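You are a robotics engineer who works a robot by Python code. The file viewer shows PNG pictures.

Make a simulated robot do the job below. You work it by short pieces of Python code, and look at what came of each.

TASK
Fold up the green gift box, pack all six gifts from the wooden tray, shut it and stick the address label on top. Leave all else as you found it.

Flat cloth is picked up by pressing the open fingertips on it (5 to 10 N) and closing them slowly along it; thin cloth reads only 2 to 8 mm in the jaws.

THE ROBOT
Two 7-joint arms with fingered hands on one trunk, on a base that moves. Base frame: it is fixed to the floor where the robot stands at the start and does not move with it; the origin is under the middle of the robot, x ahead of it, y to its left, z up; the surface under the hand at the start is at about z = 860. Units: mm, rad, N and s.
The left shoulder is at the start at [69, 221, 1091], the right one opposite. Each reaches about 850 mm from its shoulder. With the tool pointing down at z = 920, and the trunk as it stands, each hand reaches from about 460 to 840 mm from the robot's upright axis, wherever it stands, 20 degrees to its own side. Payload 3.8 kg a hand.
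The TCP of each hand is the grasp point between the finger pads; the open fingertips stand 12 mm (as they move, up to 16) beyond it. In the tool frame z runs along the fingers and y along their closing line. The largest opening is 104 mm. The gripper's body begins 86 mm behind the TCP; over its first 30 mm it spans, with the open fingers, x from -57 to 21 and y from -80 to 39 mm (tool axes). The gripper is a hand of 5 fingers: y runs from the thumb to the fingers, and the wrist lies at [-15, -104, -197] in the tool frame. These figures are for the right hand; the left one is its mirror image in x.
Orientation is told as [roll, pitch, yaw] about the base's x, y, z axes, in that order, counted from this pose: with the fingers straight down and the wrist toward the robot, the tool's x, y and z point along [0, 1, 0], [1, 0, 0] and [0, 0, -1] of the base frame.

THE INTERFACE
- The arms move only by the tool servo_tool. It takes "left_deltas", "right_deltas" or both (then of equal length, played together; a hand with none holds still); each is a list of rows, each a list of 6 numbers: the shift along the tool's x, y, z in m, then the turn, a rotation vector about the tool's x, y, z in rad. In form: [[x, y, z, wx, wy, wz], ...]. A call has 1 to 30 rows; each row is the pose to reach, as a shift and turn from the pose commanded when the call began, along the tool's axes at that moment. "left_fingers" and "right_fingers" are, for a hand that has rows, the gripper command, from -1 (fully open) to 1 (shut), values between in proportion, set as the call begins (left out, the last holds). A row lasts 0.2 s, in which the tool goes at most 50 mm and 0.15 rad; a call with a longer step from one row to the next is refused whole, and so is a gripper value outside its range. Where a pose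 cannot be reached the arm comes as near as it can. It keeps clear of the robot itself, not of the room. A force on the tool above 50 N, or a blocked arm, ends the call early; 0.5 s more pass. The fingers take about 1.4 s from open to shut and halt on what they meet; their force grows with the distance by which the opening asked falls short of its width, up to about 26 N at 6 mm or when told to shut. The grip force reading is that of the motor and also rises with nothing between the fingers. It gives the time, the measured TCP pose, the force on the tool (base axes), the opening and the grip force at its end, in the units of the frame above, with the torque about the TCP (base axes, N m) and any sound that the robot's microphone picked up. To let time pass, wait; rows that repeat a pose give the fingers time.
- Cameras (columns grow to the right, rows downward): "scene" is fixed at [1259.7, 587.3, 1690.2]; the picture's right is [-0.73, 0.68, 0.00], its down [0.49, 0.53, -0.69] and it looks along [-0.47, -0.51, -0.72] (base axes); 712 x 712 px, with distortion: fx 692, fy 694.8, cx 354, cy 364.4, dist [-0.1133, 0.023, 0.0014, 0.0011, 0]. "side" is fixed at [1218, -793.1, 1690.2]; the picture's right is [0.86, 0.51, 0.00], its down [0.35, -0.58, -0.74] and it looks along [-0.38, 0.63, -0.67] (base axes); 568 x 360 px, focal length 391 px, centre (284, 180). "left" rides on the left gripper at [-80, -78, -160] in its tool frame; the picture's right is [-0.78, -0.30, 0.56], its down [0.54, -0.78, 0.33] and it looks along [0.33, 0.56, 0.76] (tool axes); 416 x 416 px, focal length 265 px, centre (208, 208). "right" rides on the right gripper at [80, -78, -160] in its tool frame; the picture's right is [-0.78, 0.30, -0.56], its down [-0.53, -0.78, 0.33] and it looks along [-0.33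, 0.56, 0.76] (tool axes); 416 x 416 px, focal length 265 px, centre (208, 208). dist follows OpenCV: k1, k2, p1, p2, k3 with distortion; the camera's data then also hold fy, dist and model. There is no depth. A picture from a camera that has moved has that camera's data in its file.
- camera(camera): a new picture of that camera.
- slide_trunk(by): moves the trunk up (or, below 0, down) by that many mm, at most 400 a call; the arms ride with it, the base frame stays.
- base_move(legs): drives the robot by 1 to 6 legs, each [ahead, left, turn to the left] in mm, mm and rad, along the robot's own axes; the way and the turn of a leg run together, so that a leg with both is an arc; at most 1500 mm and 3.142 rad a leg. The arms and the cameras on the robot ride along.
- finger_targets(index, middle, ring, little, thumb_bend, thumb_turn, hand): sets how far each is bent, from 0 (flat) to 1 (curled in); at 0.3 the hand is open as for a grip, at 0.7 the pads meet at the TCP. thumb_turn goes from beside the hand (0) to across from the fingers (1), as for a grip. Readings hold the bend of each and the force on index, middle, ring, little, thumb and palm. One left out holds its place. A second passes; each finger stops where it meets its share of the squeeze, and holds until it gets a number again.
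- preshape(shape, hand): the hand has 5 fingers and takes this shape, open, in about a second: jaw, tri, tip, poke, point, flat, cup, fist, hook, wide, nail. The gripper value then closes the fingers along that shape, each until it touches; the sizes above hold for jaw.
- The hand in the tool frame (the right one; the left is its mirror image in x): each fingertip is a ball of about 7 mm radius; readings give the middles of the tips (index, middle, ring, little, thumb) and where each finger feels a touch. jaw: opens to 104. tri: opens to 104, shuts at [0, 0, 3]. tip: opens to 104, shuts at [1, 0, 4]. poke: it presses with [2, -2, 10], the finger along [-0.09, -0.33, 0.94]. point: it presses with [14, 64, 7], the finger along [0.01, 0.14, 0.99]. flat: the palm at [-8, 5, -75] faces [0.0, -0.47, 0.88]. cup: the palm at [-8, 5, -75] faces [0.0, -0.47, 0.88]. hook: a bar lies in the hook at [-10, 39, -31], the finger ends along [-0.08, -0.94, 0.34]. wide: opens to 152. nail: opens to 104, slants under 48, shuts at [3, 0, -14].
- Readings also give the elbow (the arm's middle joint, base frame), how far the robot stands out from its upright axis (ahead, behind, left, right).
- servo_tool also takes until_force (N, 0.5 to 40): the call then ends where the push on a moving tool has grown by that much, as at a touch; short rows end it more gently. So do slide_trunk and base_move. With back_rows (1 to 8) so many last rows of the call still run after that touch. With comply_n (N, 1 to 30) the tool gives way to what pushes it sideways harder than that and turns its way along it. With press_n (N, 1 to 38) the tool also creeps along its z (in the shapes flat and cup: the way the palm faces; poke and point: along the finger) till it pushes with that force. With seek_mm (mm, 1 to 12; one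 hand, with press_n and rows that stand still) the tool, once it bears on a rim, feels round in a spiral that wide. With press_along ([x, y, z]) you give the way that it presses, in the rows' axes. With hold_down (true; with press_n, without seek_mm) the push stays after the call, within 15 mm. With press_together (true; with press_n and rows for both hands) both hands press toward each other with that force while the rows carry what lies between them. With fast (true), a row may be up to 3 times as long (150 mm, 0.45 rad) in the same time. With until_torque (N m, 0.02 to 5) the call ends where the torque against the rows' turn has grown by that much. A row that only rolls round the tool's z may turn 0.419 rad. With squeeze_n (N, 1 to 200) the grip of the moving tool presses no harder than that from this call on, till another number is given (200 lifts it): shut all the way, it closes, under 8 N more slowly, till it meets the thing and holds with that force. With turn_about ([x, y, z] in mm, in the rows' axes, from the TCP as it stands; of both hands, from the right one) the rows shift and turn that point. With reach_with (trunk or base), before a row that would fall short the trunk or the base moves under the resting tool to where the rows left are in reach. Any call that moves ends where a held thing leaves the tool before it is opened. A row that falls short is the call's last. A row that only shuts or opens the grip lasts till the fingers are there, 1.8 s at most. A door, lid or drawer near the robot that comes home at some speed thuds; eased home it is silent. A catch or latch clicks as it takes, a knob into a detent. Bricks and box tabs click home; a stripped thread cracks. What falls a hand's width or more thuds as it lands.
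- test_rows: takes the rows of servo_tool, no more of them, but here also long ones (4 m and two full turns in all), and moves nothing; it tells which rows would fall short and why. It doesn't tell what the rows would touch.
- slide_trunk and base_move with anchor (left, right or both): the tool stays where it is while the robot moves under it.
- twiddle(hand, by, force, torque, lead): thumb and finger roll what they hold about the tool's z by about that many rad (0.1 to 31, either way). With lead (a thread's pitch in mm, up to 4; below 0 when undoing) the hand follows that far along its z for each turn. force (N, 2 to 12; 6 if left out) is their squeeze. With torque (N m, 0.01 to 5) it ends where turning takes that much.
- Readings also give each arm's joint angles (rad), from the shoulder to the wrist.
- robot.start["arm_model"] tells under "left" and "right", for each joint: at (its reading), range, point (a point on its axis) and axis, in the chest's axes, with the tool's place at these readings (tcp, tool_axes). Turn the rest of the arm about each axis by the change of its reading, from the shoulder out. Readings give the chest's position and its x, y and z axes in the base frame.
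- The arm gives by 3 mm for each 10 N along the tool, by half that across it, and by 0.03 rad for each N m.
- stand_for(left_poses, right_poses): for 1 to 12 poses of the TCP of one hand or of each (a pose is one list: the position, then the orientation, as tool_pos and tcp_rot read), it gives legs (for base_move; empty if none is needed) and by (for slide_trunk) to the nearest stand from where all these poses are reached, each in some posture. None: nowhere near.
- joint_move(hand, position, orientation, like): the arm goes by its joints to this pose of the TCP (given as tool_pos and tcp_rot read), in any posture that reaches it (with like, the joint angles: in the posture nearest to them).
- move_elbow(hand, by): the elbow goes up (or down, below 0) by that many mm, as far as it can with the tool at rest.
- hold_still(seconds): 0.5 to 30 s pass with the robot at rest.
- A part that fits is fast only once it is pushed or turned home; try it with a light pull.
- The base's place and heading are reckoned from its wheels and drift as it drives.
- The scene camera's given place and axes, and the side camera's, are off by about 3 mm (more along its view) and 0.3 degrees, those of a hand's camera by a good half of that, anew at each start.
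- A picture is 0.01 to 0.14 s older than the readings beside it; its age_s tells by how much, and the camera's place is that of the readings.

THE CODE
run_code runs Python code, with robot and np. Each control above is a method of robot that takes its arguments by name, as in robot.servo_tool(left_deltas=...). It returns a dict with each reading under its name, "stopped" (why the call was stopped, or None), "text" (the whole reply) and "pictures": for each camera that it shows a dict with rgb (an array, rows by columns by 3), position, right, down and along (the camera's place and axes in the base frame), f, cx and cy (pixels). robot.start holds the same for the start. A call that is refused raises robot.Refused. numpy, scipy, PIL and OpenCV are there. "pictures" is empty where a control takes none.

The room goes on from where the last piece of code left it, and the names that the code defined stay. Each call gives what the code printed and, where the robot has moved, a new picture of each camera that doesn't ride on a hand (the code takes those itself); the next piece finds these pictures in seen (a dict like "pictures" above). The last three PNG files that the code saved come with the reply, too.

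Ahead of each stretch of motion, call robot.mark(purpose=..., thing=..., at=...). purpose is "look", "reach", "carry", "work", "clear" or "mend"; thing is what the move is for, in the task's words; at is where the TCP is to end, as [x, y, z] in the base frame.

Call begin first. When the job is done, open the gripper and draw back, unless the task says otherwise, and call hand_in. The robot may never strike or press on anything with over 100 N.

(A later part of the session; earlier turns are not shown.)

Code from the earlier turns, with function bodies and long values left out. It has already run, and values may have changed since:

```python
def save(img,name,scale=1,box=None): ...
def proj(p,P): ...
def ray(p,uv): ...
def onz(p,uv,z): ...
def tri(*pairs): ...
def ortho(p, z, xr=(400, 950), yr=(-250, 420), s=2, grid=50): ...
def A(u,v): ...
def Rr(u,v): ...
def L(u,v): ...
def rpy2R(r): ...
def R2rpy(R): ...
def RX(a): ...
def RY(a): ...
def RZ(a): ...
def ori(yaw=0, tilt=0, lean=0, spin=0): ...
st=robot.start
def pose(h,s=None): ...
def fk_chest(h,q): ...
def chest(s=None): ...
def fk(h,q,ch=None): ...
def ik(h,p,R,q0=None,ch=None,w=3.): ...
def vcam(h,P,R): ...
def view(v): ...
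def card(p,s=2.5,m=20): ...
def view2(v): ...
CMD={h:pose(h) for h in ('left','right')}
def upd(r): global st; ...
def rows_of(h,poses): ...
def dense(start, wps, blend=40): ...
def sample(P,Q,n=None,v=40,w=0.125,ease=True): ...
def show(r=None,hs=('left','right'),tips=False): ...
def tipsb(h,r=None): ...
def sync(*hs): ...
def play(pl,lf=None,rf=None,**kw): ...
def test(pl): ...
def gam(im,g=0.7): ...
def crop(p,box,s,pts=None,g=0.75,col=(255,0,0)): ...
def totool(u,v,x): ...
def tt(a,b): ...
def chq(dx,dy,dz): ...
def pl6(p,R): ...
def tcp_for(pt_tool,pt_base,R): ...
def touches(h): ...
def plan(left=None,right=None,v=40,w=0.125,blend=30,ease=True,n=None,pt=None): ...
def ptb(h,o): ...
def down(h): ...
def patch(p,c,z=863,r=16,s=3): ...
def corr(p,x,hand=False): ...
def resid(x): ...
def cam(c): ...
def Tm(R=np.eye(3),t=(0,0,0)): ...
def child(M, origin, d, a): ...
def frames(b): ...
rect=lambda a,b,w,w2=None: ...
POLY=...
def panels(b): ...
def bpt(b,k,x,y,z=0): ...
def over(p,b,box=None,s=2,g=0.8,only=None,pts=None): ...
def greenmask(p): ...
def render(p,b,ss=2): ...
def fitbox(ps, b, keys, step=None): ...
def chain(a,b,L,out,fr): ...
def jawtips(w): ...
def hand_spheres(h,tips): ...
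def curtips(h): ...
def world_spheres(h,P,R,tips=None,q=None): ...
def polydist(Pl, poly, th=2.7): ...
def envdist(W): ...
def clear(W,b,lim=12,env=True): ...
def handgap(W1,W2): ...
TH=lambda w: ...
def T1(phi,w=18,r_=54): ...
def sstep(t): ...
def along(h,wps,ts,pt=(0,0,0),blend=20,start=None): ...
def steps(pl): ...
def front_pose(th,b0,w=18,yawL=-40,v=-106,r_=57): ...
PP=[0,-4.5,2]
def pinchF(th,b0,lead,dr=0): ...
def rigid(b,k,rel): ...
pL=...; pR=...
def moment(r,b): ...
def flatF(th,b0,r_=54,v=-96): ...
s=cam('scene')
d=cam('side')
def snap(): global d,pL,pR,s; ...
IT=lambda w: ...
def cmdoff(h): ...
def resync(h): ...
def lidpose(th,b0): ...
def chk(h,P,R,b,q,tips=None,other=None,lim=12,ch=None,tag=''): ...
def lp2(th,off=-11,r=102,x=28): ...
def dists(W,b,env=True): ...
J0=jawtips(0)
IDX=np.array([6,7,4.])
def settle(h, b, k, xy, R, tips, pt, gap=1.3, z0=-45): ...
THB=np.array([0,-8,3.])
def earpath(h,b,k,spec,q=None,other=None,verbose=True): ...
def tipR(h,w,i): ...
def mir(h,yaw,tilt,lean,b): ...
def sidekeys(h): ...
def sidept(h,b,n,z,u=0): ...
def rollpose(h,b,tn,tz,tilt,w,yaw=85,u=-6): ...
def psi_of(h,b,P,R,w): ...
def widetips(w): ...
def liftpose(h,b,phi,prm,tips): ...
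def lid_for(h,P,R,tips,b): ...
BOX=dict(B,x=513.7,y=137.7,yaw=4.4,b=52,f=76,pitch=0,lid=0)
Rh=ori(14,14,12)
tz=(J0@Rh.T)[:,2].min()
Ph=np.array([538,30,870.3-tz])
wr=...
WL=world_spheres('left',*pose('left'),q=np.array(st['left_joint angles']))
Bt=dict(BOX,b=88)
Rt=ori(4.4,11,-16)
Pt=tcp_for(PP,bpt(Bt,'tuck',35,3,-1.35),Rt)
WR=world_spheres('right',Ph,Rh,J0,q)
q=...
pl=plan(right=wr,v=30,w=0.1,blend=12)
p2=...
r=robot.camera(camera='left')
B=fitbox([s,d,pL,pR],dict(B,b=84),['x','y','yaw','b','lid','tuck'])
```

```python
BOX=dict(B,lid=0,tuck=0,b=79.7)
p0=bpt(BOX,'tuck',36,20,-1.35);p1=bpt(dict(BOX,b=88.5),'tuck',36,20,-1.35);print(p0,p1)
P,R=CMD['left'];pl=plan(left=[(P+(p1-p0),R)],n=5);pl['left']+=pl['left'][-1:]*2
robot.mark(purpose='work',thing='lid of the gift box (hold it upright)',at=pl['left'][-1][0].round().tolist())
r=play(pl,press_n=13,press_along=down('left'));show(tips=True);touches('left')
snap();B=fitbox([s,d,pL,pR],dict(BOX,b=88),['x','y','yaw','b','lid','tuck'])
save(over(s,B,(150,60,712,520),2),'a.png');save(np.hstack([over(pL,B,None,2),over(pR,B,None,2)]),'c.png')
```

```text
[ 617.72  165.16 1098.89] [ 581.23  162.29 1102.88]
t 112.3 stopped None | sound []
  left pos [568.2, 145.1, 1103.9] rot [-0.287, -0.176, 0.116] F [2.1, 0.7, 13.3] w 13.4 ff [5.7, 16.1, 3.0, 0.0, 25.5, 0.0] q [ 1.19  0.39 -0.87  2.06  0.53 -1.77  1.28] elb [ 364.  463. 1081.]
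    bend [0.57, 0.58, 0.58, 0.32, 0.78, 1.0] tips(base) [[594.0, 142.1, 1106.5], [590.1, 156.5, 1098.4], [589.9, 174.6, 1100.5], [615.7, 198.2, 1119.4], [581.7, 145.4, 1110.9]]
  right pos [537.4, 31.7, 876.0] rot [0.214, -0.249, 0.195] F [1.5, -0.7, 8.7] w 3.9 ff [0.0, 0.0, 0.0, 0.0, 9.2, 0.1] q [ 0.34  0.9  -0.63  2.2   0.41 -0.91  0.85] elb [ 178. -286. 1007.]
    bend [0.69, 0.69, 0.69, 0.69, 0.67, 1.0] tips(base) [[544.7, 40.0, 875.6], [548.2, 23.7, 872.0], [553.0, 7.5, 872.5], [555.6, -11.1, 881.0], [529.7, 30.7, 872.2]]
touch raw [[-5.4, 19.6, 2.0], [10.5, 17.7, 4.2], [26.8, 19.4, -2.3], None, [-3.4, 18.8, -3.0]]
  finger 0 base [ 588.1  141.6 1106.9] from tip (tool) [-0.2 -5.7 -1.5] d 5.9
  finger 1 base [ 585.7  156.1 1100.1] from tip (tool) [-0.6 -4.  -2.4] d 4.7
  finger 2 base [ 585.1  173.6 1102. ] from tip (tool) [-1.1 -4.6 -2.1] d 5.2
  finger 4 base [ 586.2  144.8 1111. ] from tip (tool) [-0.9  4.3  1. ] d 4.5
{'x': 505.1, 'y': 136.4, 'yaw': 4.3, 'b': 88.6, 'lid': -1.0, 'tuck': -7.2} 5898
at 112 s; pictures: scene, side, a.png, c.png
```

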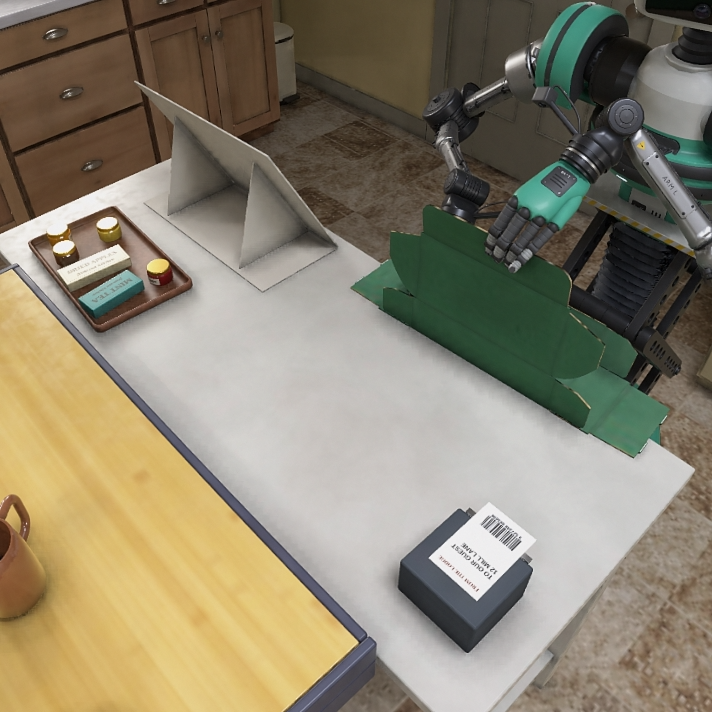

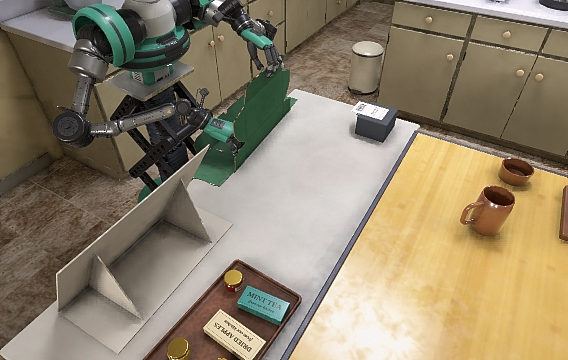

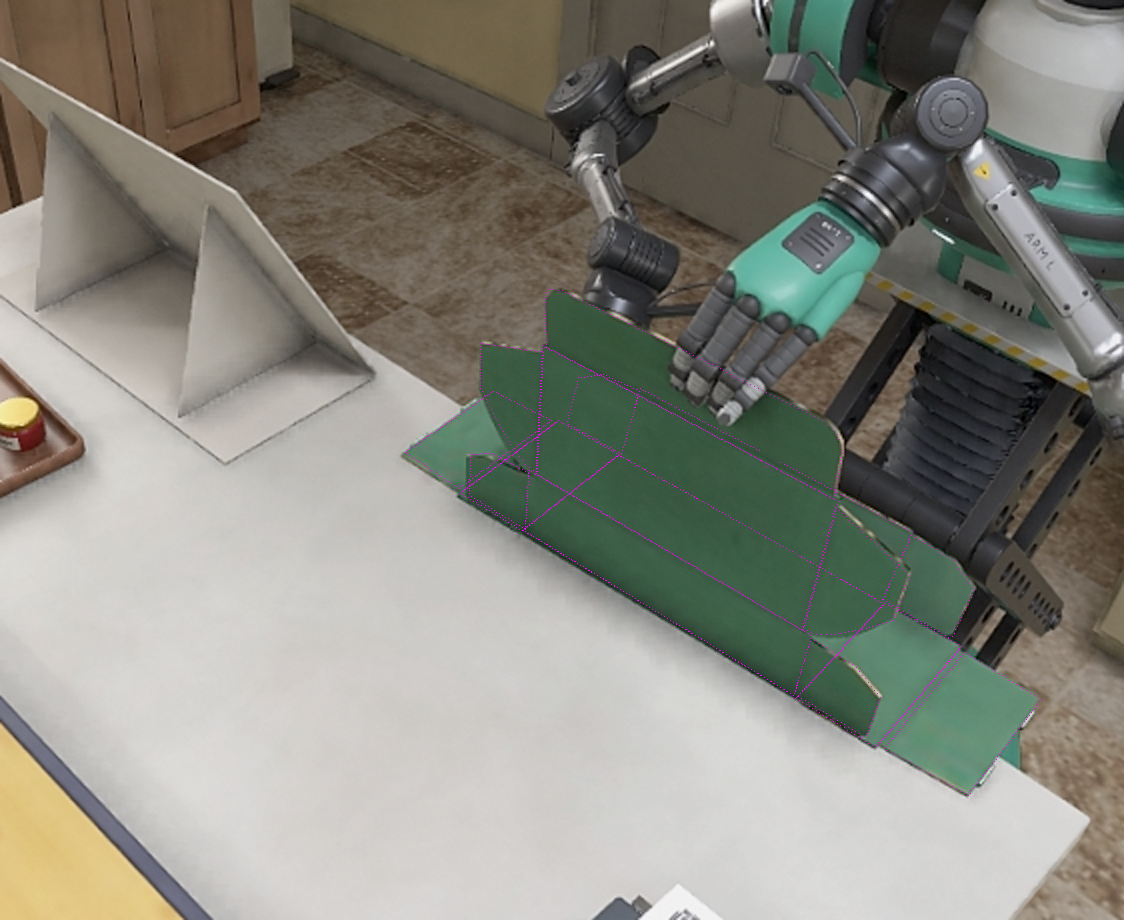

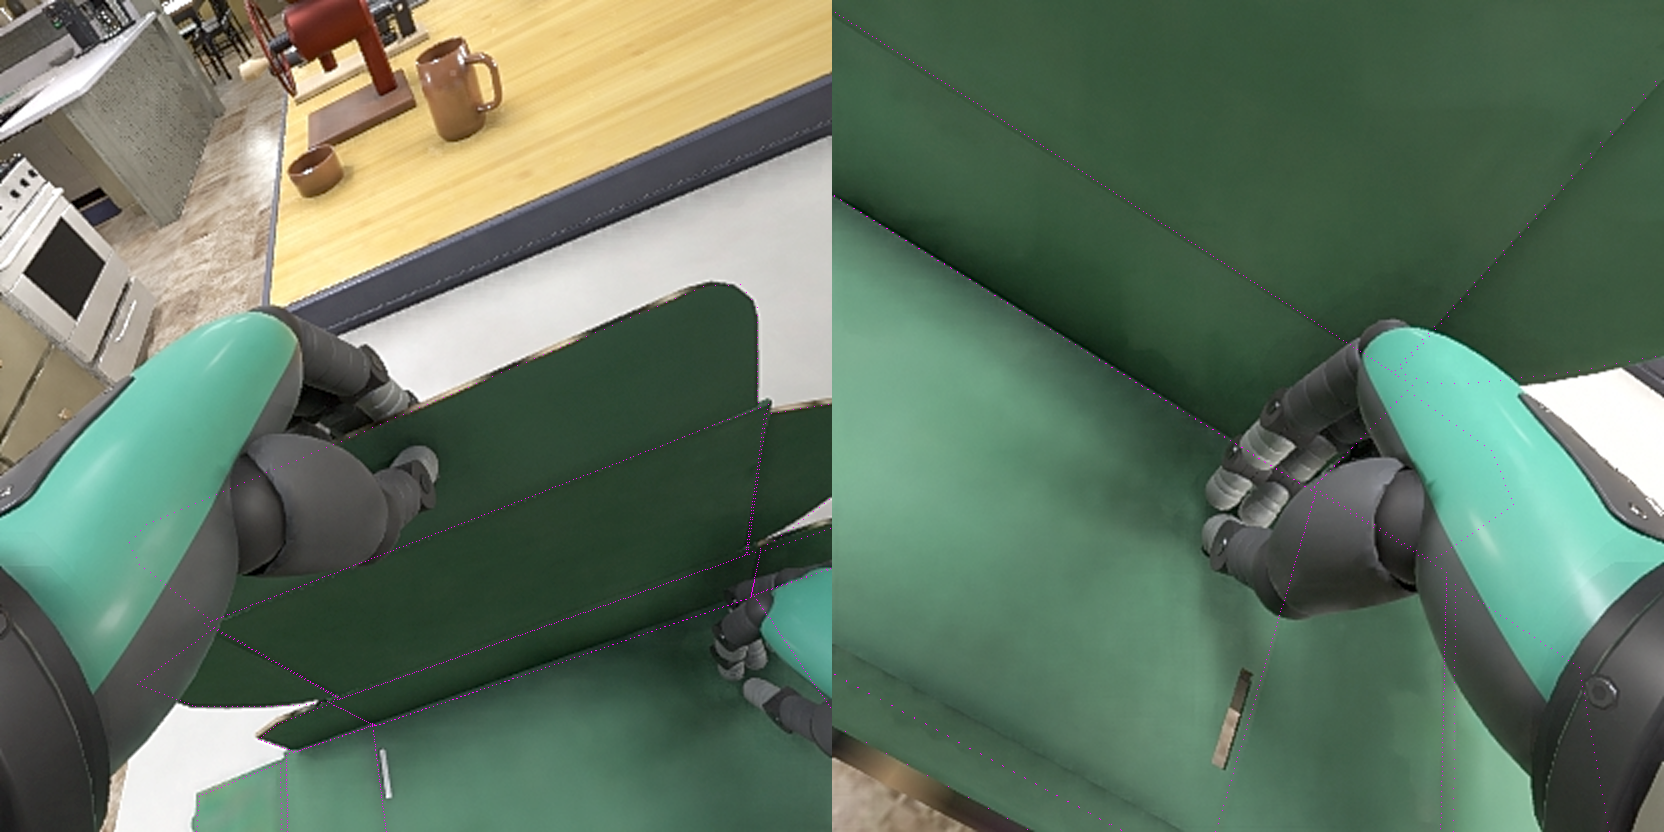

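```python
BOX=dict(B,x=505.6,yaw=4.4)
J0=jawtips(0);WL=world_spheres('left',*pose('left'),q=np.array(st['left_joint angles']))
def earpath(h,b,k,spec,q=None,other=None,verbose=True):
    out=[];q=np.array(st[h+'_joint angles']) if q is None else q;m=np.array([-1,1,1]) if h=='left' else np.ones(3)
    for a,o,pt,xy in spec:
        R=mir(h,*o,b);bb=dict(b,**{k:a});P,nm,c=settle(h,bb,k,xy,R,J0,np.array(pt)*m,z0=-55);out.append((P,R))
        if verbose:q=chk(h,P,R,bb,q,J0,other,tag=f'{a} {nm}{c[:2]}')
    return out
specB=[(0,(20,26,22),THB,(42,26)),(20,(18,25,22),THB,(42,26)),(45,(14,24,22),THB,(43,26)),(70,(9,22,21),(THB+IDX)/2,(44,26)),(90,(5,20,20),IDX,(48,26)),(115,(0,18,20),IDX,(48,26)),(140,(-6,18,20),IDX,(48,26))]
EB=earpath('right',BOX,'br',specB,other=WL)
B3=dict(BOX,br=76);print()
for o0,o1 in (((25,42,12),(45,22,8)),((30,45,5),(50,30,0)),((35,38,10),(40,15,10))):
    f=lambda t:tuple(np.array(o0)*(1-t)+np.array(o1)*t)
    specF=[(0,f(0),IDX,(44,-26)),(22,f(.1),IDX,(44,-26)),(45,f(.25),IDX,(44,-26)),(70,f(.45),IDX,(45,-26)),(90,f(.6),IDX,(46,-26)),(115,f(.8),(IDX+THB)/2,(44,-26)),(140,f(1),THB,(42,-26))]
    EF=earpath('right',B3,'fr',specF,q=np.array([0.1,1.3,-.5,2.3,1,-.5,0.5]));print()
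```

```text
0 thumb[64. 63.] [643. -33. 894.] ik 0.0 0.0 m 0.76 [ 0.44  0.85 -0.48  1.73  1.24 -0.53  0.06] gap 207 | thumb-br:1
20 thumb[69. 58.] [616. -45. 894.] ik 0.0 0.0 m 0.64 [ 0.32  0.93 -0.42  1.84  1.17 -0.51  0.17] gap 220 | thumb-br:1
45 thumb[66. 46.] [582. -43. 895.] ik 0.0 0.0 m 0.48 [ 0.13  0.95 -0.29  2.01  0.93 -0.53  0.41] gap 222 | thumb-br:1 palm-wr:9
70 thumb[70. 37.] [551. -28. 892.] ik 0.0 0.0 m 0.32 [-0.02  0.85 -0.19  2.16  0.66 -0.67  0.59] gap 213 | thumb-br:1 idx-br:3
90 idx[48. 26.] [532. -16. 889.] ik 0.0 0.0 m 0.23 [-0.08  0.77 -0.17  2.25  0.48 -0.78  0.68] gap 207 | idx-br:1 thumb-br:6
115 idx[48. 26.] [530.   6. 890.] ik 0.0 0.0 m 0.2 [-0.03  0.65 -0.24  2.28  0.31 -0.93  0.76] gap 183 | idx-br:1 thumb-br:10
140 idx[48. 26.] [537.  27. 889.] ik 0.0 0.0 m 0.21 [ 0.01  0.51 -0.32  2.28  0.1  -1.04  0.85] gap 160 | idx-br:1 mid-br:5

0 mid[ 64. -53.] [409. -61. 878.] ik 0.0 0.0 m 0.15 [-0.21  1.74 -0.79  2.33  1.53  0.8  -0.29]  | mid-fr:1 ring-fr:6
22 mid[ 67. -44.] [435. -65. 884.] ik 0.0 0.0 m 0.19 [-0.17  1.75 -0.71  2.29  1.52  0.67 -0.2 ]  | mid-fr:1 ring-fr:11
45 mid[ 67. -34.] [460. -56. 891.] ik 0.0 0.0 m 0.22 [-0.13  1.7  -0.6   2.26  1.5   0.46 -0.14]  | mid-fr:1 idx-fr:5
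70 idx[ 49. -41.] [477. -38. 896.] ik 0.0 0.0 m 0.25 [-0.06  1.58 -0.51  2.23  1.34  0.18 -0.01]  | idx-fr:1 mid-fr:4
90 idx[ 46. -26.] [484. -22. 898.] ik 0.0 0.0 m 0.26 [ 0.63  1.52 -1.12  2.22  0.72  0.04  0.61]  | idx-fr:1 mid-fr:9 ring-br:12
115 idx[ 51. -28.] [486.  -0. 902.] ik 0.0 0.0 m 0.27 [ 0.66  1.44 -1.06  2.21  1.57 -0.16 -0.25]  | idx-fr:1 ring-br:1 lit-br:2 thumb-fr:9
140 idx[ 57. -30.] [480.  24. 903.] ik 0.0 0.0 m 0.26 [ 0.71  1.36 -1.05  2.22  1.41 -0.32 -0.12]  | idx-fr:1 thumb-fr:1 thumb-front:8 lit-br:11

0 mid[ 60. -56.] [411. -61. 878.] ik 0.0 0.0 m 0.2 [-0.03  1.7  -0.95  2.29  1.37  0.78 -0.3 ]  | mid-fr:1 ring-fr:1
22 mid[ 64. -47.] [436. -66. 884.] ik 0.0 0.0 m 0.23 [ 0.01  1.7  -0.88  2.25  1.33  0.67 -0.2 ]  | mid-fr:1 ring-fr:9
45 mid[ 67. -46.] [460. -58. 891.] ik 0.0 0.0 m 0.27 [ 0.05  1.65 -0.8   2.22  1.26  0.5  -0.1 ]  | mid-fr:1 idx-fr:8
70 idx[ 46. -42.] [478. -38. 896.] ik 0.0 0.0 m 0.29 [ 0.12  1.56 -0.73  2.2   1.07  0.29  0.08]  | idx-fr:1 mid-fr:2
90 idx[ 47. -42.] [485. -23. 898.] ik 0.0 0.0 m 0.29 [ 0.28  1.51 -0.81  2.19  0.75  0.17  0.38]  | idx-fr:1 mid-fr:8 ring-br:11
115 idx[ 51. -45.] [486.  -1. 903.] ik 0.0 0.0 m 0.29 [ 0.86  1.47 -1.34  2.2   0.2   0.09  0.93]  | idx-fr:1 lit-br:4 ring-br:5 thumb-fr:10
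140 idx[ 56. -31.] [479.  24. 904.] ik 0.0 0.0 m 0.26 [ 1.53  1.41 -1.99  2.22  0.02  0.05  1.15]  | idx-fr:1 thumb-fr:1 thumb-front:4

0 ring[ 73. -41.] [406. -62. 877.] ik 0.0 0.0 m 0.2 [ 0.07  1.77 -0.97  2.28  1.22  0.6  -0.01]  | ring-fr:1 mid-fr:2
22 mid[ 67. -52.] [431. -69. 884.] ik 0.0 0.0 m 0.24 [ 0.09  1.76 -0.88  2.25  1.16  0.49  0.12]  | mid-fr:1 ring-fr:10
45 mid[ 69. -42.] [458. -60. 891.] ik 0.0 0.0 m 0.26 [ 0.09  1.69 -0.73  2.22  1.04  0.3   0.3 ]  | mid-fr:1 idx-fr:9
70 idx[ 50. -41.] [477. -40. 897.] ik 0.0 0.0 m 0.27 [ 0.21  1.57 -0.7   2.21 -0.14  0.08  1.49]  | idx-fr:1 mid-fr:3
90 idx[ 51. -41.] [484. -23. 899.] ik 0.0 0.0 m 0.13 [ 0.37  1.49 -0.78  2.21 -1.49  0.17  2.85]  | idx-fr:1 mid-fr:9 mid-br:10 ring-br:10
115 idx[ 51. -27.] [487.  -0. 902.] ik 0.0 0.0 m 0.0 [-0.02  1.02 -0.17  2.22 -1.87  0.72  2.97]  | lit-br:0 ring-br:0 idx-fr:1 thumb-fr:9
140 thumb[ 28. -46.] [480.  24. 902.] ik 0.0 0.0 m 0.0 [ 0.04  0.72 -0.14  2.24 -2.05  1.07  2.97]  | thumb-fr:1 idx-fr:2 lit-br:9
at 112 s; pictures: none, as the robot has not moved
```

```python
Pc,Rc=CMD['right'];R0e=EB[0][1]
app=[(Pc+[-3,-3,24],Rc),(np.array([532,-50,900.]),ori(18,20,17)),(np.array([556,-92,898.]),ori(22,24,20)),(np.array([612,-88,896.]),R0e),(np.array([650,-58,895.]),R0e),(EB[0][0]+[6,0,0],R0e)]
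pa=plan(right=app,v=30,w=0.1,blend=14);steps(pa);q=np.array(st['right_joint angles'])
for P,R in pa['right']:q=chk('right',P,R,BOX,q,J0,WL,lim=15)
```

```text
right max step 29.0 0.058
 [536.  28. 882.] ik 0.0 0.0 m 0.27 [ 0.35  0.92 -0.62  2.21  0.44 -0.92  0.85] gap 168 | ring-back:6 ring-br:6 mid-back:7 thumb-base:7 mid-base:8 ring-base:9 ring-or:9 mid-table:10 thumb-table:10
 [534.  10. 895.] ik 0.0 0.0 m 0.25 [ 0.31  1.01 -0.56  2.24  0.51 -0.84  0.85] gap 174 | ring-br:10 mid-back:12 mid-br:12 mid-wr:14 lit-br:15
 [533. -19. 897.] ik 0.0 0.0 m 0.26 [ 0.22  1.16 -0.5   2.23  0.59 -0.66  0.86] gap 197 | ring-br:15
 [533. -48. 900.] ik 0.0 0.0 m 0.29 [ 0.15  1.31 -0.45  2.2   0.67 -0.45  0.88] gap 222 | 
 [546. -74. 899.] ik 0.0 0.0 m 0.38 [ 0.2   1.39 -0.53  2.1   0.87 -0.26  0.74] gap 246 | 
 [567. -91. 898.] ik 0.0 0.0 m 0.51 [ 0.28  1.35 -0.58  1.98  1.42 -0.2   0.17] gap 262 | 
 [596. -89. 897.] ik 0.0 0.0 m 0.63 [ 0.35  1.21 -0.56  1.86  1.58 -0.31 -0.06] gap 261 | 
 [623. -79. 896.] ik 0.0 0.0 m 0.73 [ 0.44  1.1  -0.59  1.76  1.57 -0.38 -0.1 ] gap 253 | 
 [645. -61. 895.] ik 0.0 0.0 m 0.79 [ 0.53  1.   -0.64  1.69  1.47 -0.42 -0.04] gap 231 | 
 [650. -41. 894.] ik 0.0 0.0 m 0.79 [ 0.56  0.95 -0.66  1.69  1.35 -0.43  0.06] gap 213 | thumb-br:9
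 [649. -33. 894.] ik 0.0 0.0 m 0.78 [ 0.56  0.94 -0.66  1.7   1.3  -0.43  0.1 ] gap 205 | thumb-br:5
at 112 s; pictures: none, as the robot has not moved
```

```python
c0=CMD['right'];CMD['right']=pa['right'][-1]
pf=plan(right=EB[1:],v=18,w=0.1,blend=8);CMD['right']=pf['right'][-1]
pb=plan(right=[EB[5],EB[4],(EB[3][0]+[-16,-16,0],ori(14,22,19))],v=20,w=0.1,blend=8);CMD['right']=c0
pl={'right':pa['right']+pf['right']+pb['right']};steps(pl);print(len(pa['right']),len(pf['right']),len(pb['right']))
robot.mark(purpose='work',thing='right back ear of the gift box',at=EB[-1][0].round().tolist())
r=play(pl);show()
snap();B=fitbox([s,d,pL,pR],dict(BOX,br=76),['x','y','yaw','b','br'])
save(over(s,B,(150,60,712,520),2),'a.png');save(over(d,B,(150,20,480,300),3),'b.png');save(np.hstack([over(pL,B,None,2),over(pR,B,None,2)]),'c.png')
```

```text
right max step 29.0 0.067
11 12 6
t 118.7 stopped None | sound []
  left pos [568.2, 145.0, 1096.3] rot [-0.283, -0.15, 0.128] F [0.7, -0.6, -1.1] w 11.4 ff [11.2, 13.9, 0.0, 0.1, 25.0, 0.1] q [ 1.19  0.38 -0.87  2.05  0.54 -1.78  1.29] elb [ 366.  462. 1076.]
  right pos [534.8, -43.9, 894.0] rot [0.355, -0.363, 0.116] F [0.3, -0.5, -0.4] w 2.6 ff [0.0, 0.0, 0.1, 0.0, 0.0, 0.0] q [ 0.    1.22 -0.34  2.22  0.47 -0.48  1.02] elb [ 123. -341. 1076.]
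{'x': 482.0, 'y': 46.4, 'yaw': 41.7, 'b': 74.1, 'br': 102.1} 8103
at 119 s; pictures: scene, side, a.png, b.png, c.png
```

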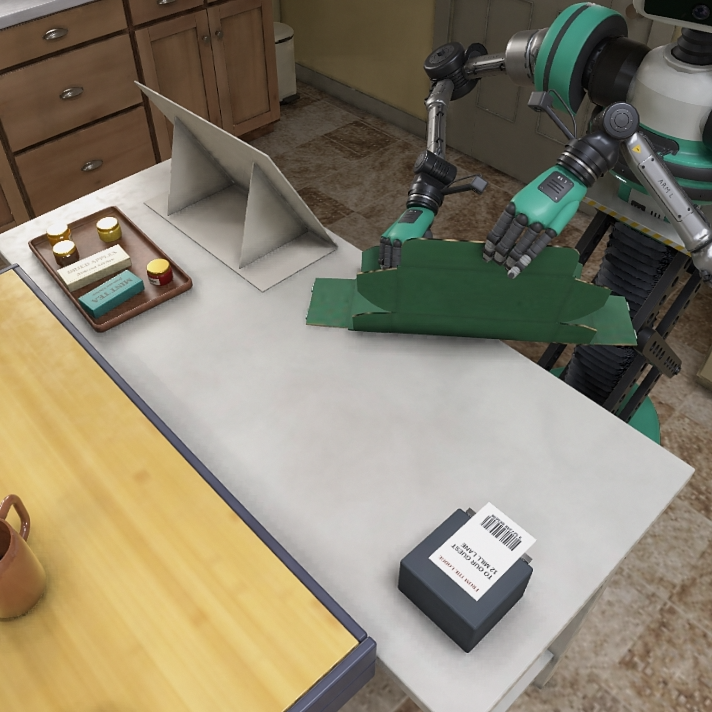

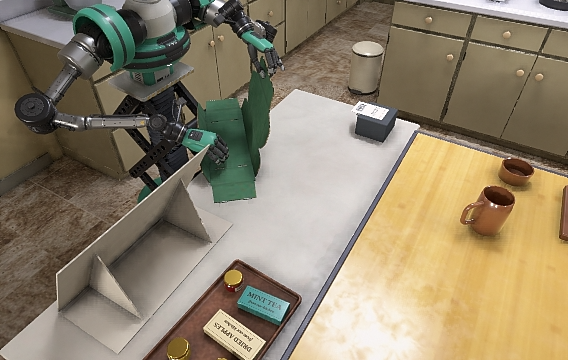

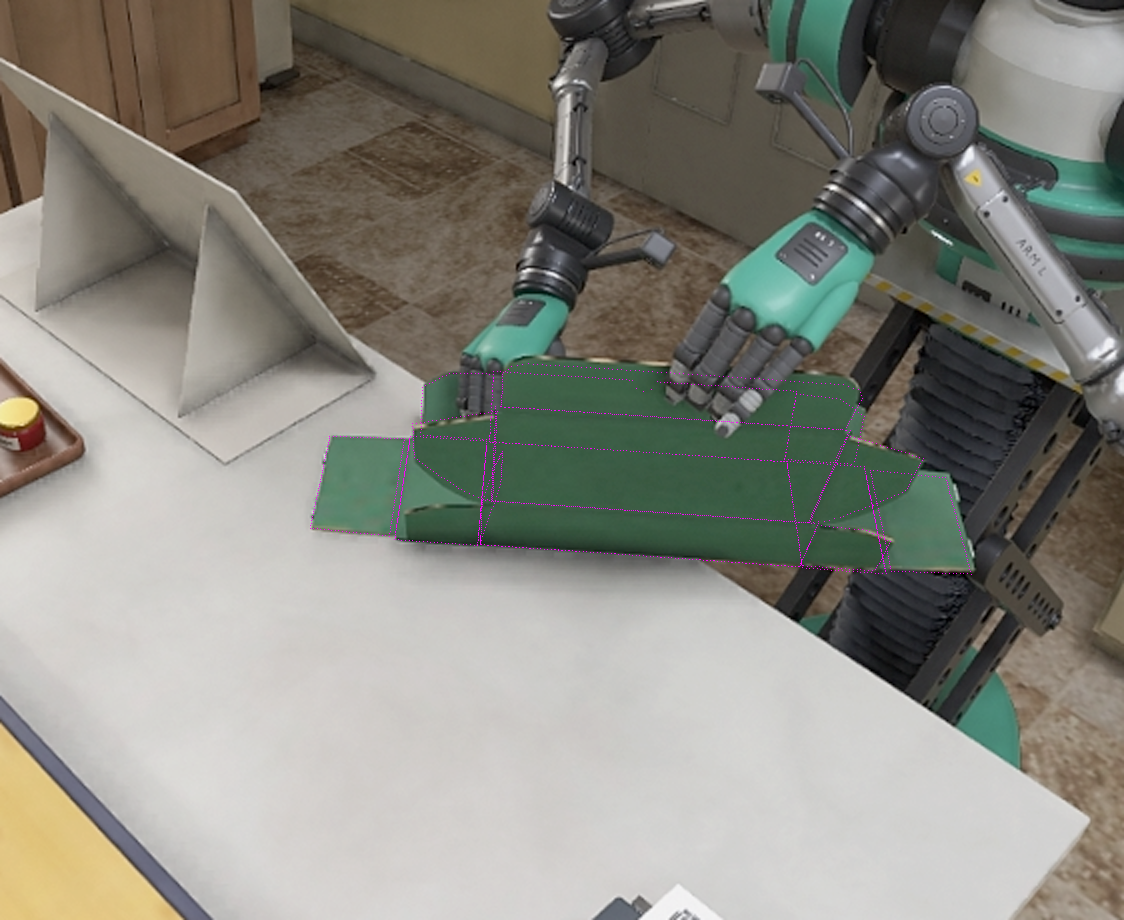

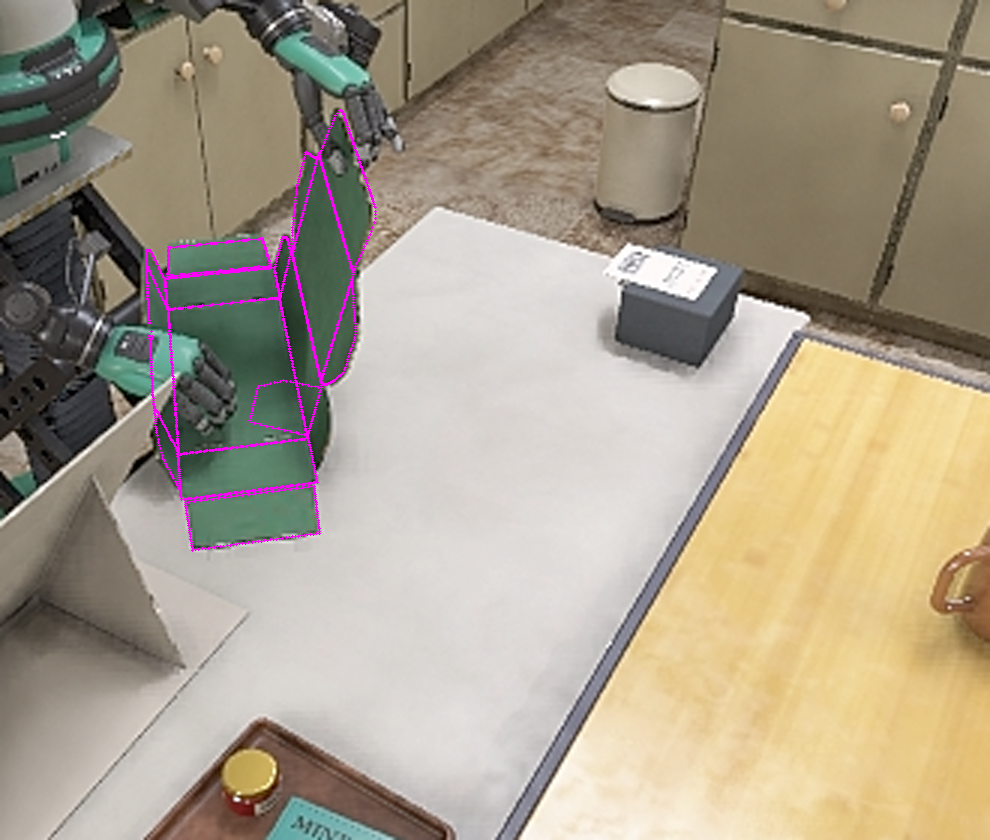

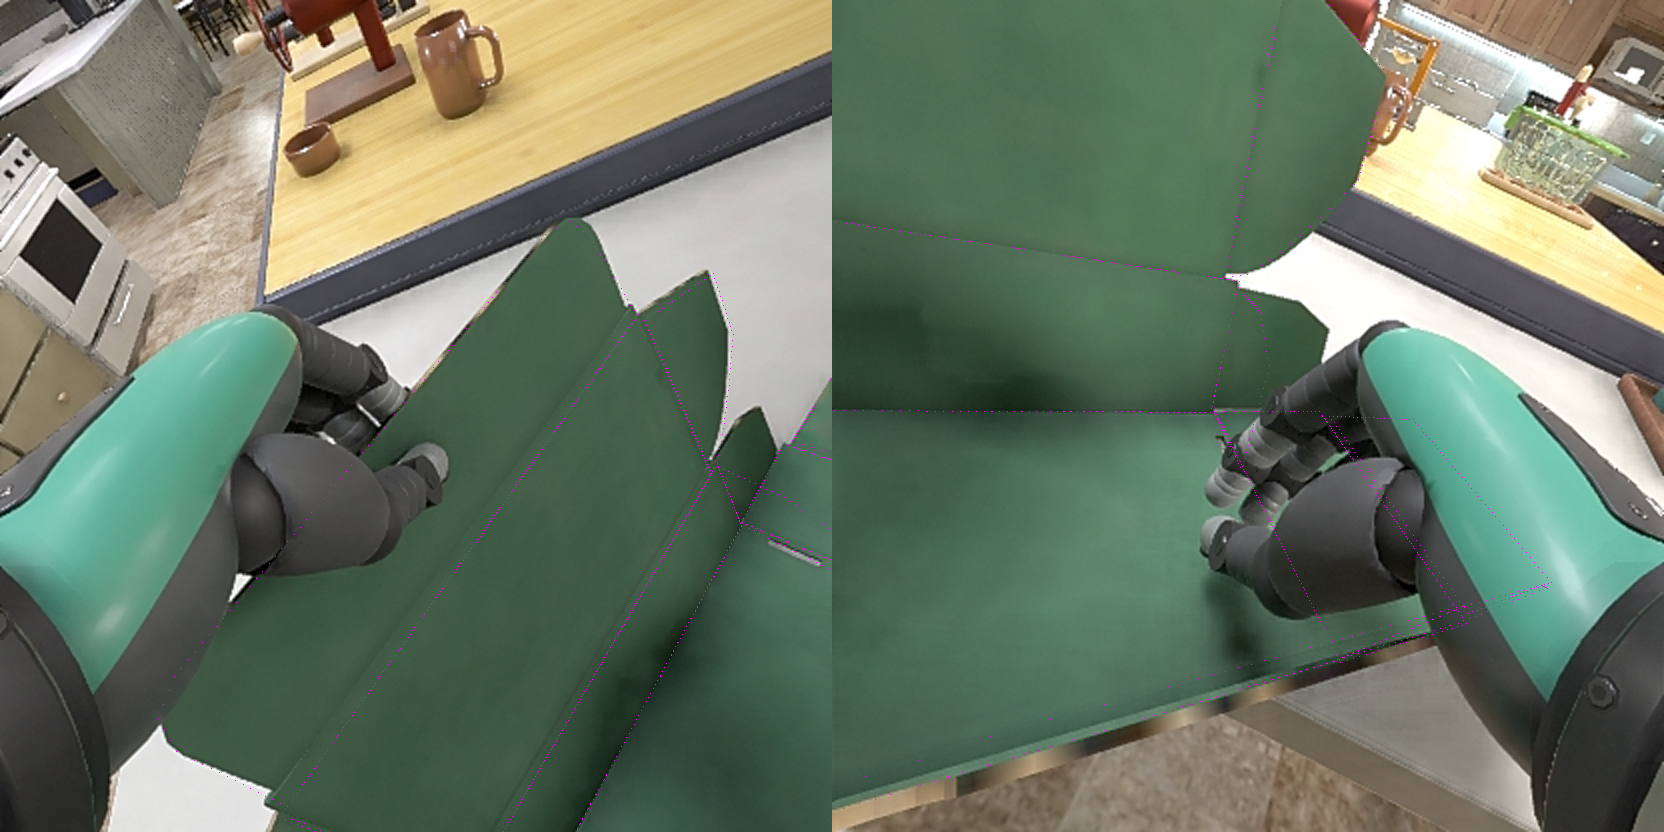

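```python
B=fitbox([s,d,pL,pR],dict(B,br=0),['x','y','yaw','b','lid','tuck','pitch','br']);BOX=dict(B)
show(tips=True);touches('left');print(resync('left'))
save(over(d,B,(150,20,480,300),3),'b.png');save(np.hstack([over(pL,B,None,2),over(pR,B,None,2)]),'c.png')
```

```text
{'x': 481.7, 'y': 47.2, 'yaw': 41.3, 'b': 73.0, 'lid': -0.2, 'tuck': -0.3, 'pitch': 0.4, 'br': -2.4} 4317
t 118.7 stopped None | sound []
  left pos [568.2, 145.0, 1096.3] rot [-0.283, -0.15, 0.128] F [0.7, -0.6, -1.1] w 11.4 ff [11.2, 13.9, 0.0, 0.1, 25.0, 0.1] q [ 1.19  0.38 -0.87  2.05  0.54 -1.78  1.29] elb [ 366.  462. 1076.]
    bend [0.54, 0.65, 0.62, 0.32, 0.75, 1.0] tips(base) [[595.6, 142.2, 1097.9], [582.0, 155.5, 1091.5], [583.5, 172.6, 1091.5], [615.4, 198.7, 1110.6], [580.1, 141.3, 1104.3]]
  right pos [534.8, -43.9, 894.0] rot [0.355, -0.363, 0.116] F [0.3, -0.5, -0.4] w 2.6 ff [0.0, 0.0, 0.1, 0.0, 0.0, 0.0] q [ 0.    1.22 -0.34  2.22  0.47 -0.48  1.02] elb [ 123. -341. 1076.]
    bend [0.69, 0.69, 0.69, 0.69, 0.68, 1.0] tips(base) [[542.3, -36.0, 895.5], [545.7, -51.6, 889.8], [549.9, -67.9, 888.3], [551.2, -87.7, 894.1], [528.0, -43.8, 889.1]]
touch raw [[-7.8, 24.4, 3.4], [7.4, 11.6, 2.5], None, None, [-2.8, 14.5, 1.7]]
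  finger 0 base [ 593.4  139.7 1098.9] from tip (tool) [-2.5 -2.4 -0.7] d 3.5
  finger 1 base [ 579.4  152.9 1093.6] from tip (tool) [-2.9 -2.5 -1.8] d 4.2
  finger 4 base [ 582.9  143.7 1097.6] from tip (tool) [3.9 2.1 6.2] d 7.6
[-0.3  0.7 -0.5]
at 119 s; pictures: scene, side, b.png, c.png
```

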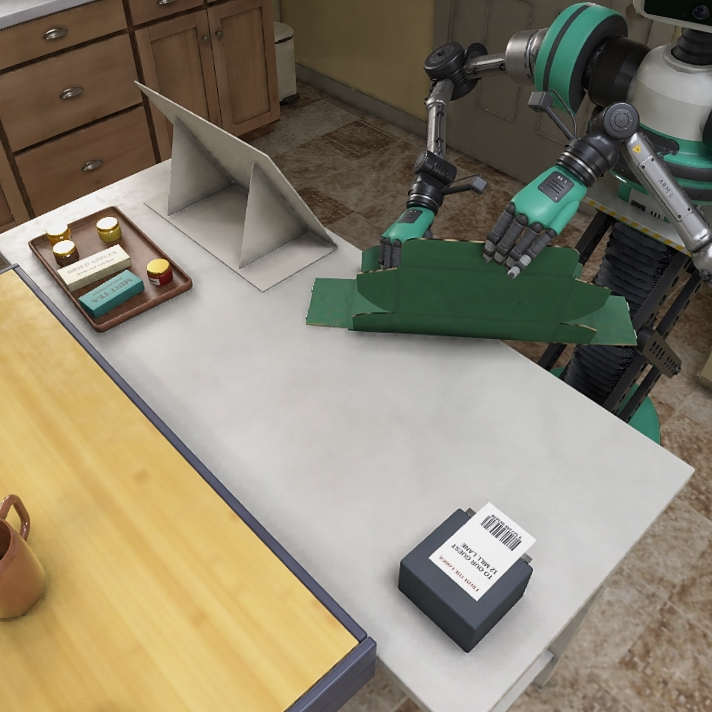

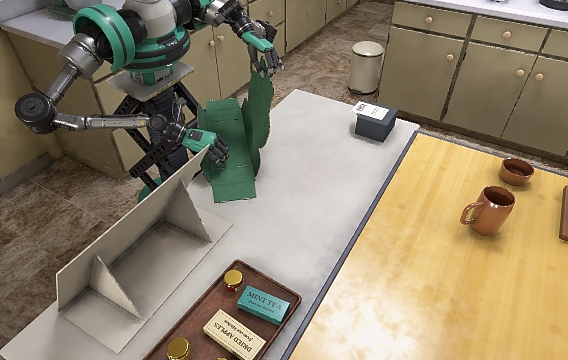

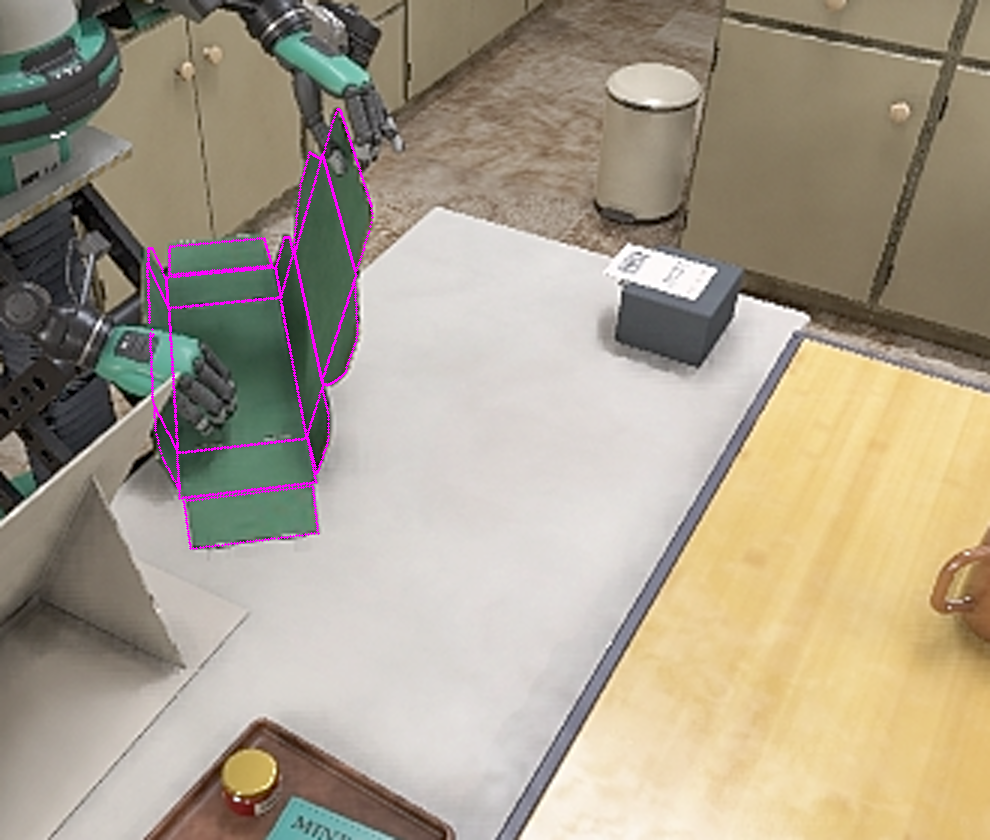

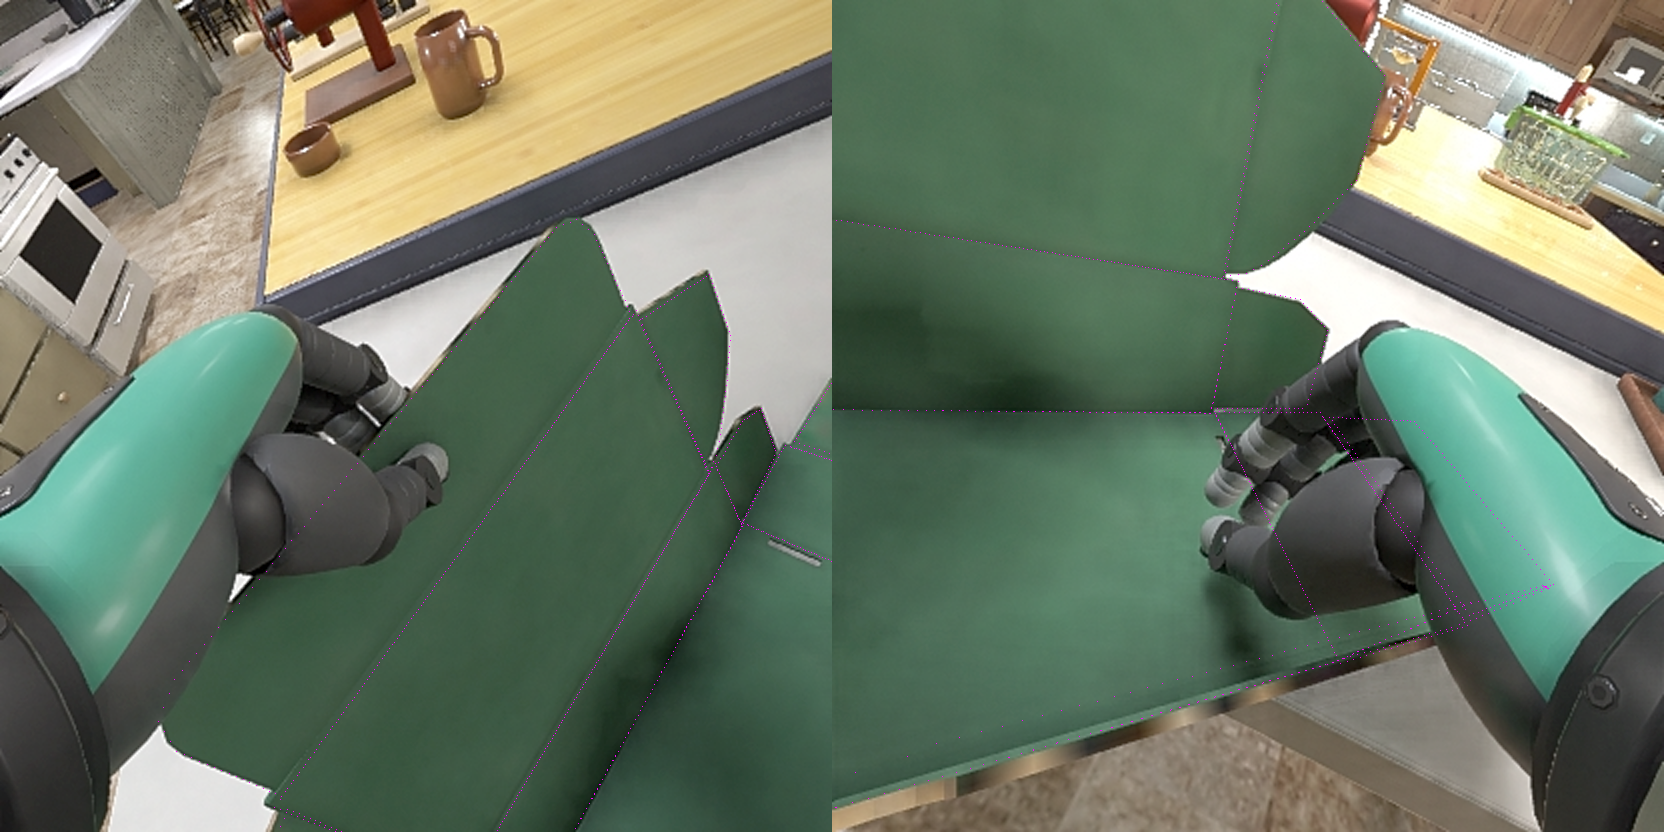

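```python
def relpose(h,b,k):
    M=np.eye(4);M[:3,:3]=CMD[h][1];M[:3,3]=CMD[h][0];return np.linalg.inv(frames(b)[k])@M
relL=relpose('left',BOX,'tuck');Bg=dict(BOX,x=556,y=150,yaw=-8)
def mix(a,b,t):return {k:a[k]*(1-t)+b[k]*t for k in a}
n=17;tt=np.clip((np.arange(1,n+1)-2)/(n-2),0,1);tt=tt*tt*(3-2*tt)*.6+tt*.4
Lp=[rigid(mix(BOX,Bg,t),'tuck',relL) for t in tt]
Pc,Rc=CMD['right'];Rp=along('right',[(Pc+[0,0,70],Rc),(np.array([530,-30,985.]),ori(6,16,14))],np.clip(np.arange(1,n+1)/7,0,1)**.85,blend=15)
pl={'left':Lp,'right':Rp};steps(pl);q=np.array(st['left_joint angles']);qr=np.array(st['right_joint angles'])
for i in range(0,n,2):
    q=chk('left',*Lp[i],None,q,tag=str(i));qr=chk('right',*Rp[i],mix(BOX,Bg,tt[i]),qr,J0,world_spheres('left',*Lp[i],q=q),tag='   R')
print(clear(np.c_[np.vstack([v for v in panels(mix(BOX,Bg,0)).values()]),np.zeros((sum(len(v) for v in POLY.values()),2))],None,40))
test(pl)
```

```text
left max step 11.1 0.074
right max step 22.3 0.05
0 [ 568.  146. 1096.] ik 0.0 0.0 m 0.19 [ 1.19  0.39 -0.87  2.06  0.54 -1.78  1.29]  | 
   R [535. -44. 914.] ik 0.0 0.0 m 0.23 [ 0.02  1.26 -0.31  2.26  0.51 -0.51  1.04] gap 211 | 
2 [ 573.  147. 1096.] ik 0.0 0.0 m 0.23 [ 1.18  0.4  -0.86  2.04  0.56 -1.75  1.25]  | 
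   R [535. -44. 949.] ik 0.0 0.0 m 0.17 [ 0.04  1.35 -0.26  2.31  0.6  -0.54  1.07] gap 196 | 
4 [ 590.  149. 1096.] ik 0.0 0.0 m 0.33 [ 1.18  0.42 -0.83  1.99  0.62 -1.65  1.14]  | 
   R [533. -38. 972.] ik 0.0 0.0 m 0.11 [ 0.18  1.31 -0.29  2.37  0.66 -0.75  1.06] gap 176 | 
6 [ 611.  151. 1096.] ik 0.0 0.0 m 0.45 [ 1.18  0.43 -0.79  1.9   0.72 -1.53  0.97]  | 
   R [530. -30. 985.] ik 0.0 0.0 m 0.08 [ 0.34  1.2  -0.37  2.41  0.65 -1.01  1.05] gap 164 | 
8 [ 633.  152. 1096.] ik 0.0 0.0 m 0.56 [ 1.19  0.43 -0.76  1.77  0.83 -1.42  0.76]  | 
   R [530. -30. 985.] ik 0.0 0.0 m 0.08 [ 0.34  1.2  -0.37  2.41  0.65 -1.01  1.05] gap 185 | 
10 [ 653.  152. 1096.] ik 0.0 0.0 m 0.62 [ 1.21  0.4  -0.73  1.63  0.96 -1.35  0.53]  | 
   R [530. -30. 985.] ik 0.0 0.0 m 0.08 [ 0.34  1.2  -0.37  2.41  0.65 -1.01  1.05] gap 199 | 
12 [ 669.  151. 1096.] ik 0.0 0.0 m 0.65 [ 1.25  0.36 -0.71  1.47  1.08 -1.33  0.31]  | 
   R [530. -30. 985.] ik 0.0 0.0 m 0.08 [ 0.34  1.2  -0.37  2.41  0.65 -1.01  1.05] gap 207 | 
14 [ 681.  150. 1096.] ik 0.0 0.0 m 0.65 [ 1.28  0.31 -0.69  1.34  1.17 -1.33  0.12]  | 
   R [530. -30. 985.] ik 0.0 0.0 m 0.08 [ 0.34  1.2  -0.37  2.41  0.65 -1.01  1.05] gap 212 | 
16 [ 687.  149. 1096.] ik 0.0 0.0 m 0.64 [ 1.31  0.28 -0.68  1.24  1.22 -1.34  0.01]  | 
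   R [530. -30. 985.] ik 0.0 0.0 m 0.08 [ 0.34  1.2  -0.37  2.41  0.65 -1.01  1.05] gap 214 | 
idx-table:3
17 rows: every row is in reach
left fingertips at the last pose, as now bent (base frame): [[703.0, 126.0, 1097.0], [703.0, 145.0, 1091.0], [718.0, 155.0, 1091.0], [758.0, 147.0, 1110.0], [692.0, 136.0, 1103.0]]
right fingertips at the last pose, as now bent (base frame): [[538.0, -22.0, 986.0], [539.0, -39.0, 982.0], [541.0, -55.0, 982.0], [542.0, -74.0, 990.0], [522.0, -29.0, 981.0]]
at 119 s; pictures: scene, side
```

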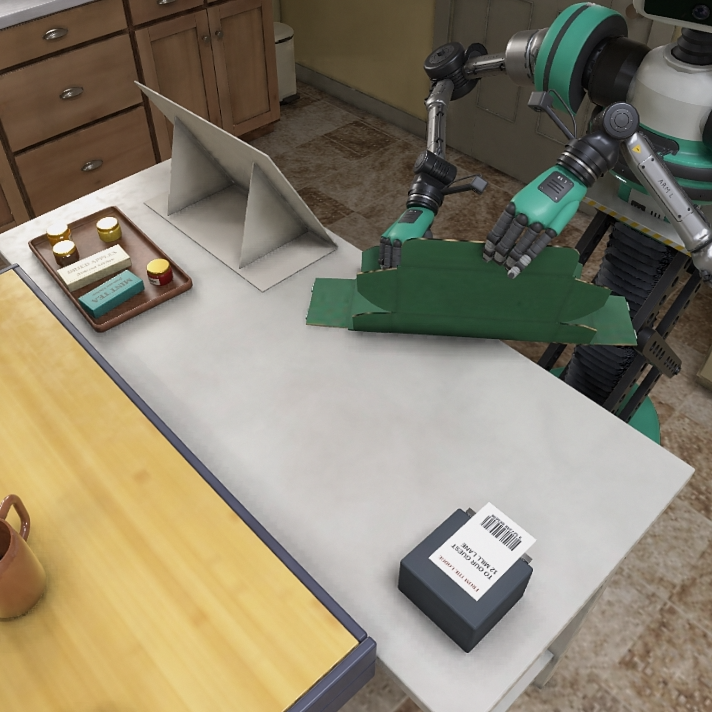

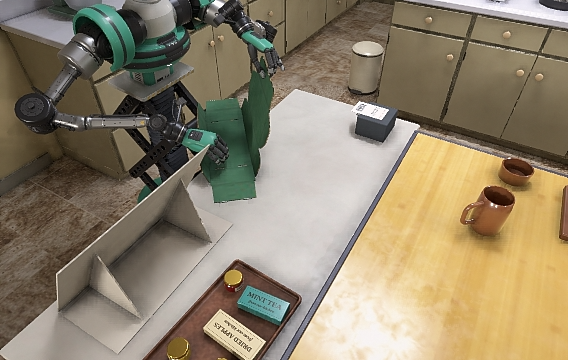

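```python
Rp=along('right',[(Pc+[0,0,58],Rc),(np.array([535,-30,962.]),ori(6,16,14))],np.clip(np.arange(1,n+1)/6,0,1)**.85,blend=15)
pl={'left':Lp,'right':Rp}
robot.mark(purpose='mend',thing='gift box blank (back onto the table)',at=Lp[-1][0].round().tolist())
r=play(pl);show(tips=True);touches('left')
snap();B=fitbox([s,d,pL,pR],dict(Bg,br=0,x=540),['x','y','yaw','b','pitch']);B=fitbox([s,d,pL,pR],B,['x','y','yaw','b','pitch','tuck','f'])
save(over(s,B,(150,60,712,520),2),'a.png');save(over(d,B,(150,20,480,300),3),'b.png');save(np.hstack([over(pL,B,None,2),over(pR,B,None,2)]),'c.png')
```

```text
t 123.2 stopped None | sound []
  left pos [686.7, 148.0, 1095.3] rot [-0.282, -0.146, -0.732] F [0.0, -0.9, 1.7] w 11.8 ff [15.6, 10.1, 0.0, 0.0, 25.6, 0.1] q [ 1.32  0.28 -0.7   1.24  1.23 -1.34  0.01] elb [ 384.  435. 1110.]
    bend [0.54, 0.66, 0.62, 0.32, 0.75, 1.0] tips(base) [[703.8, 125.7, 1097.4], [703.2, 147.6, 1091.0], [717.6, 154.4, 1090.4], [758.2, 147.2, 1109.5], [693.1, 135.5, 1102.9]]
  right pos [534.0, -30.7, 963.3] rot [0.256, -0.274, 0.032] F [0.1, 0.2, 0.6] w 2.6 ff [0.0, 0.0, 0.0, 0.0, 0.0, 0.0] q [ 0.29  1.17 -0.38  2.38  0.59 -0.97  1.04] elb [ 156. -334. 1071.]
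    bend [0.69, 0.69, 0.69, 0.69, 0.68, 1.0] tips(base) [[542.5, -23.6, 963.4], [543.6, -40.1, 959.1], [545.8, -56.8, 959.0], [545.4, -75.9, 966.7], [526.8, -30.2, 958.9]]
touch raw [[-7.0, 25.1, 2.8], [9.4, 9.7, 3.2], None, None, [-0.6, 16.7, 1.8]]
  finger 0 base [ 700.2  125.7 1098.2] from tip (tool) [-2.6 -2.5 -0.5] d 3.6
  finger 1 base [ 699.9  147.1 1091.1] from tip (tool) [-2.6 -2.1  0.3] d 3.4
  finger 4 base [ 698.4  136.  1096.2] from tip (tool) [5.8 2.6 5.8] d 8.6
{'x': 559.6, 'y': 135.2, 'yaw': -1.9, 'b': 74.6, 'pitch': 0.4} 5585
{'x': 560.3, 'y': 135.1, 'yaw': -2.3, 'b': 74.4, 'pitch': 0.8, 'tuck': 3.1, 'f': 74.7} 5501
at 123 s; pictures: scene, side, a.png, b.png, c.png
```

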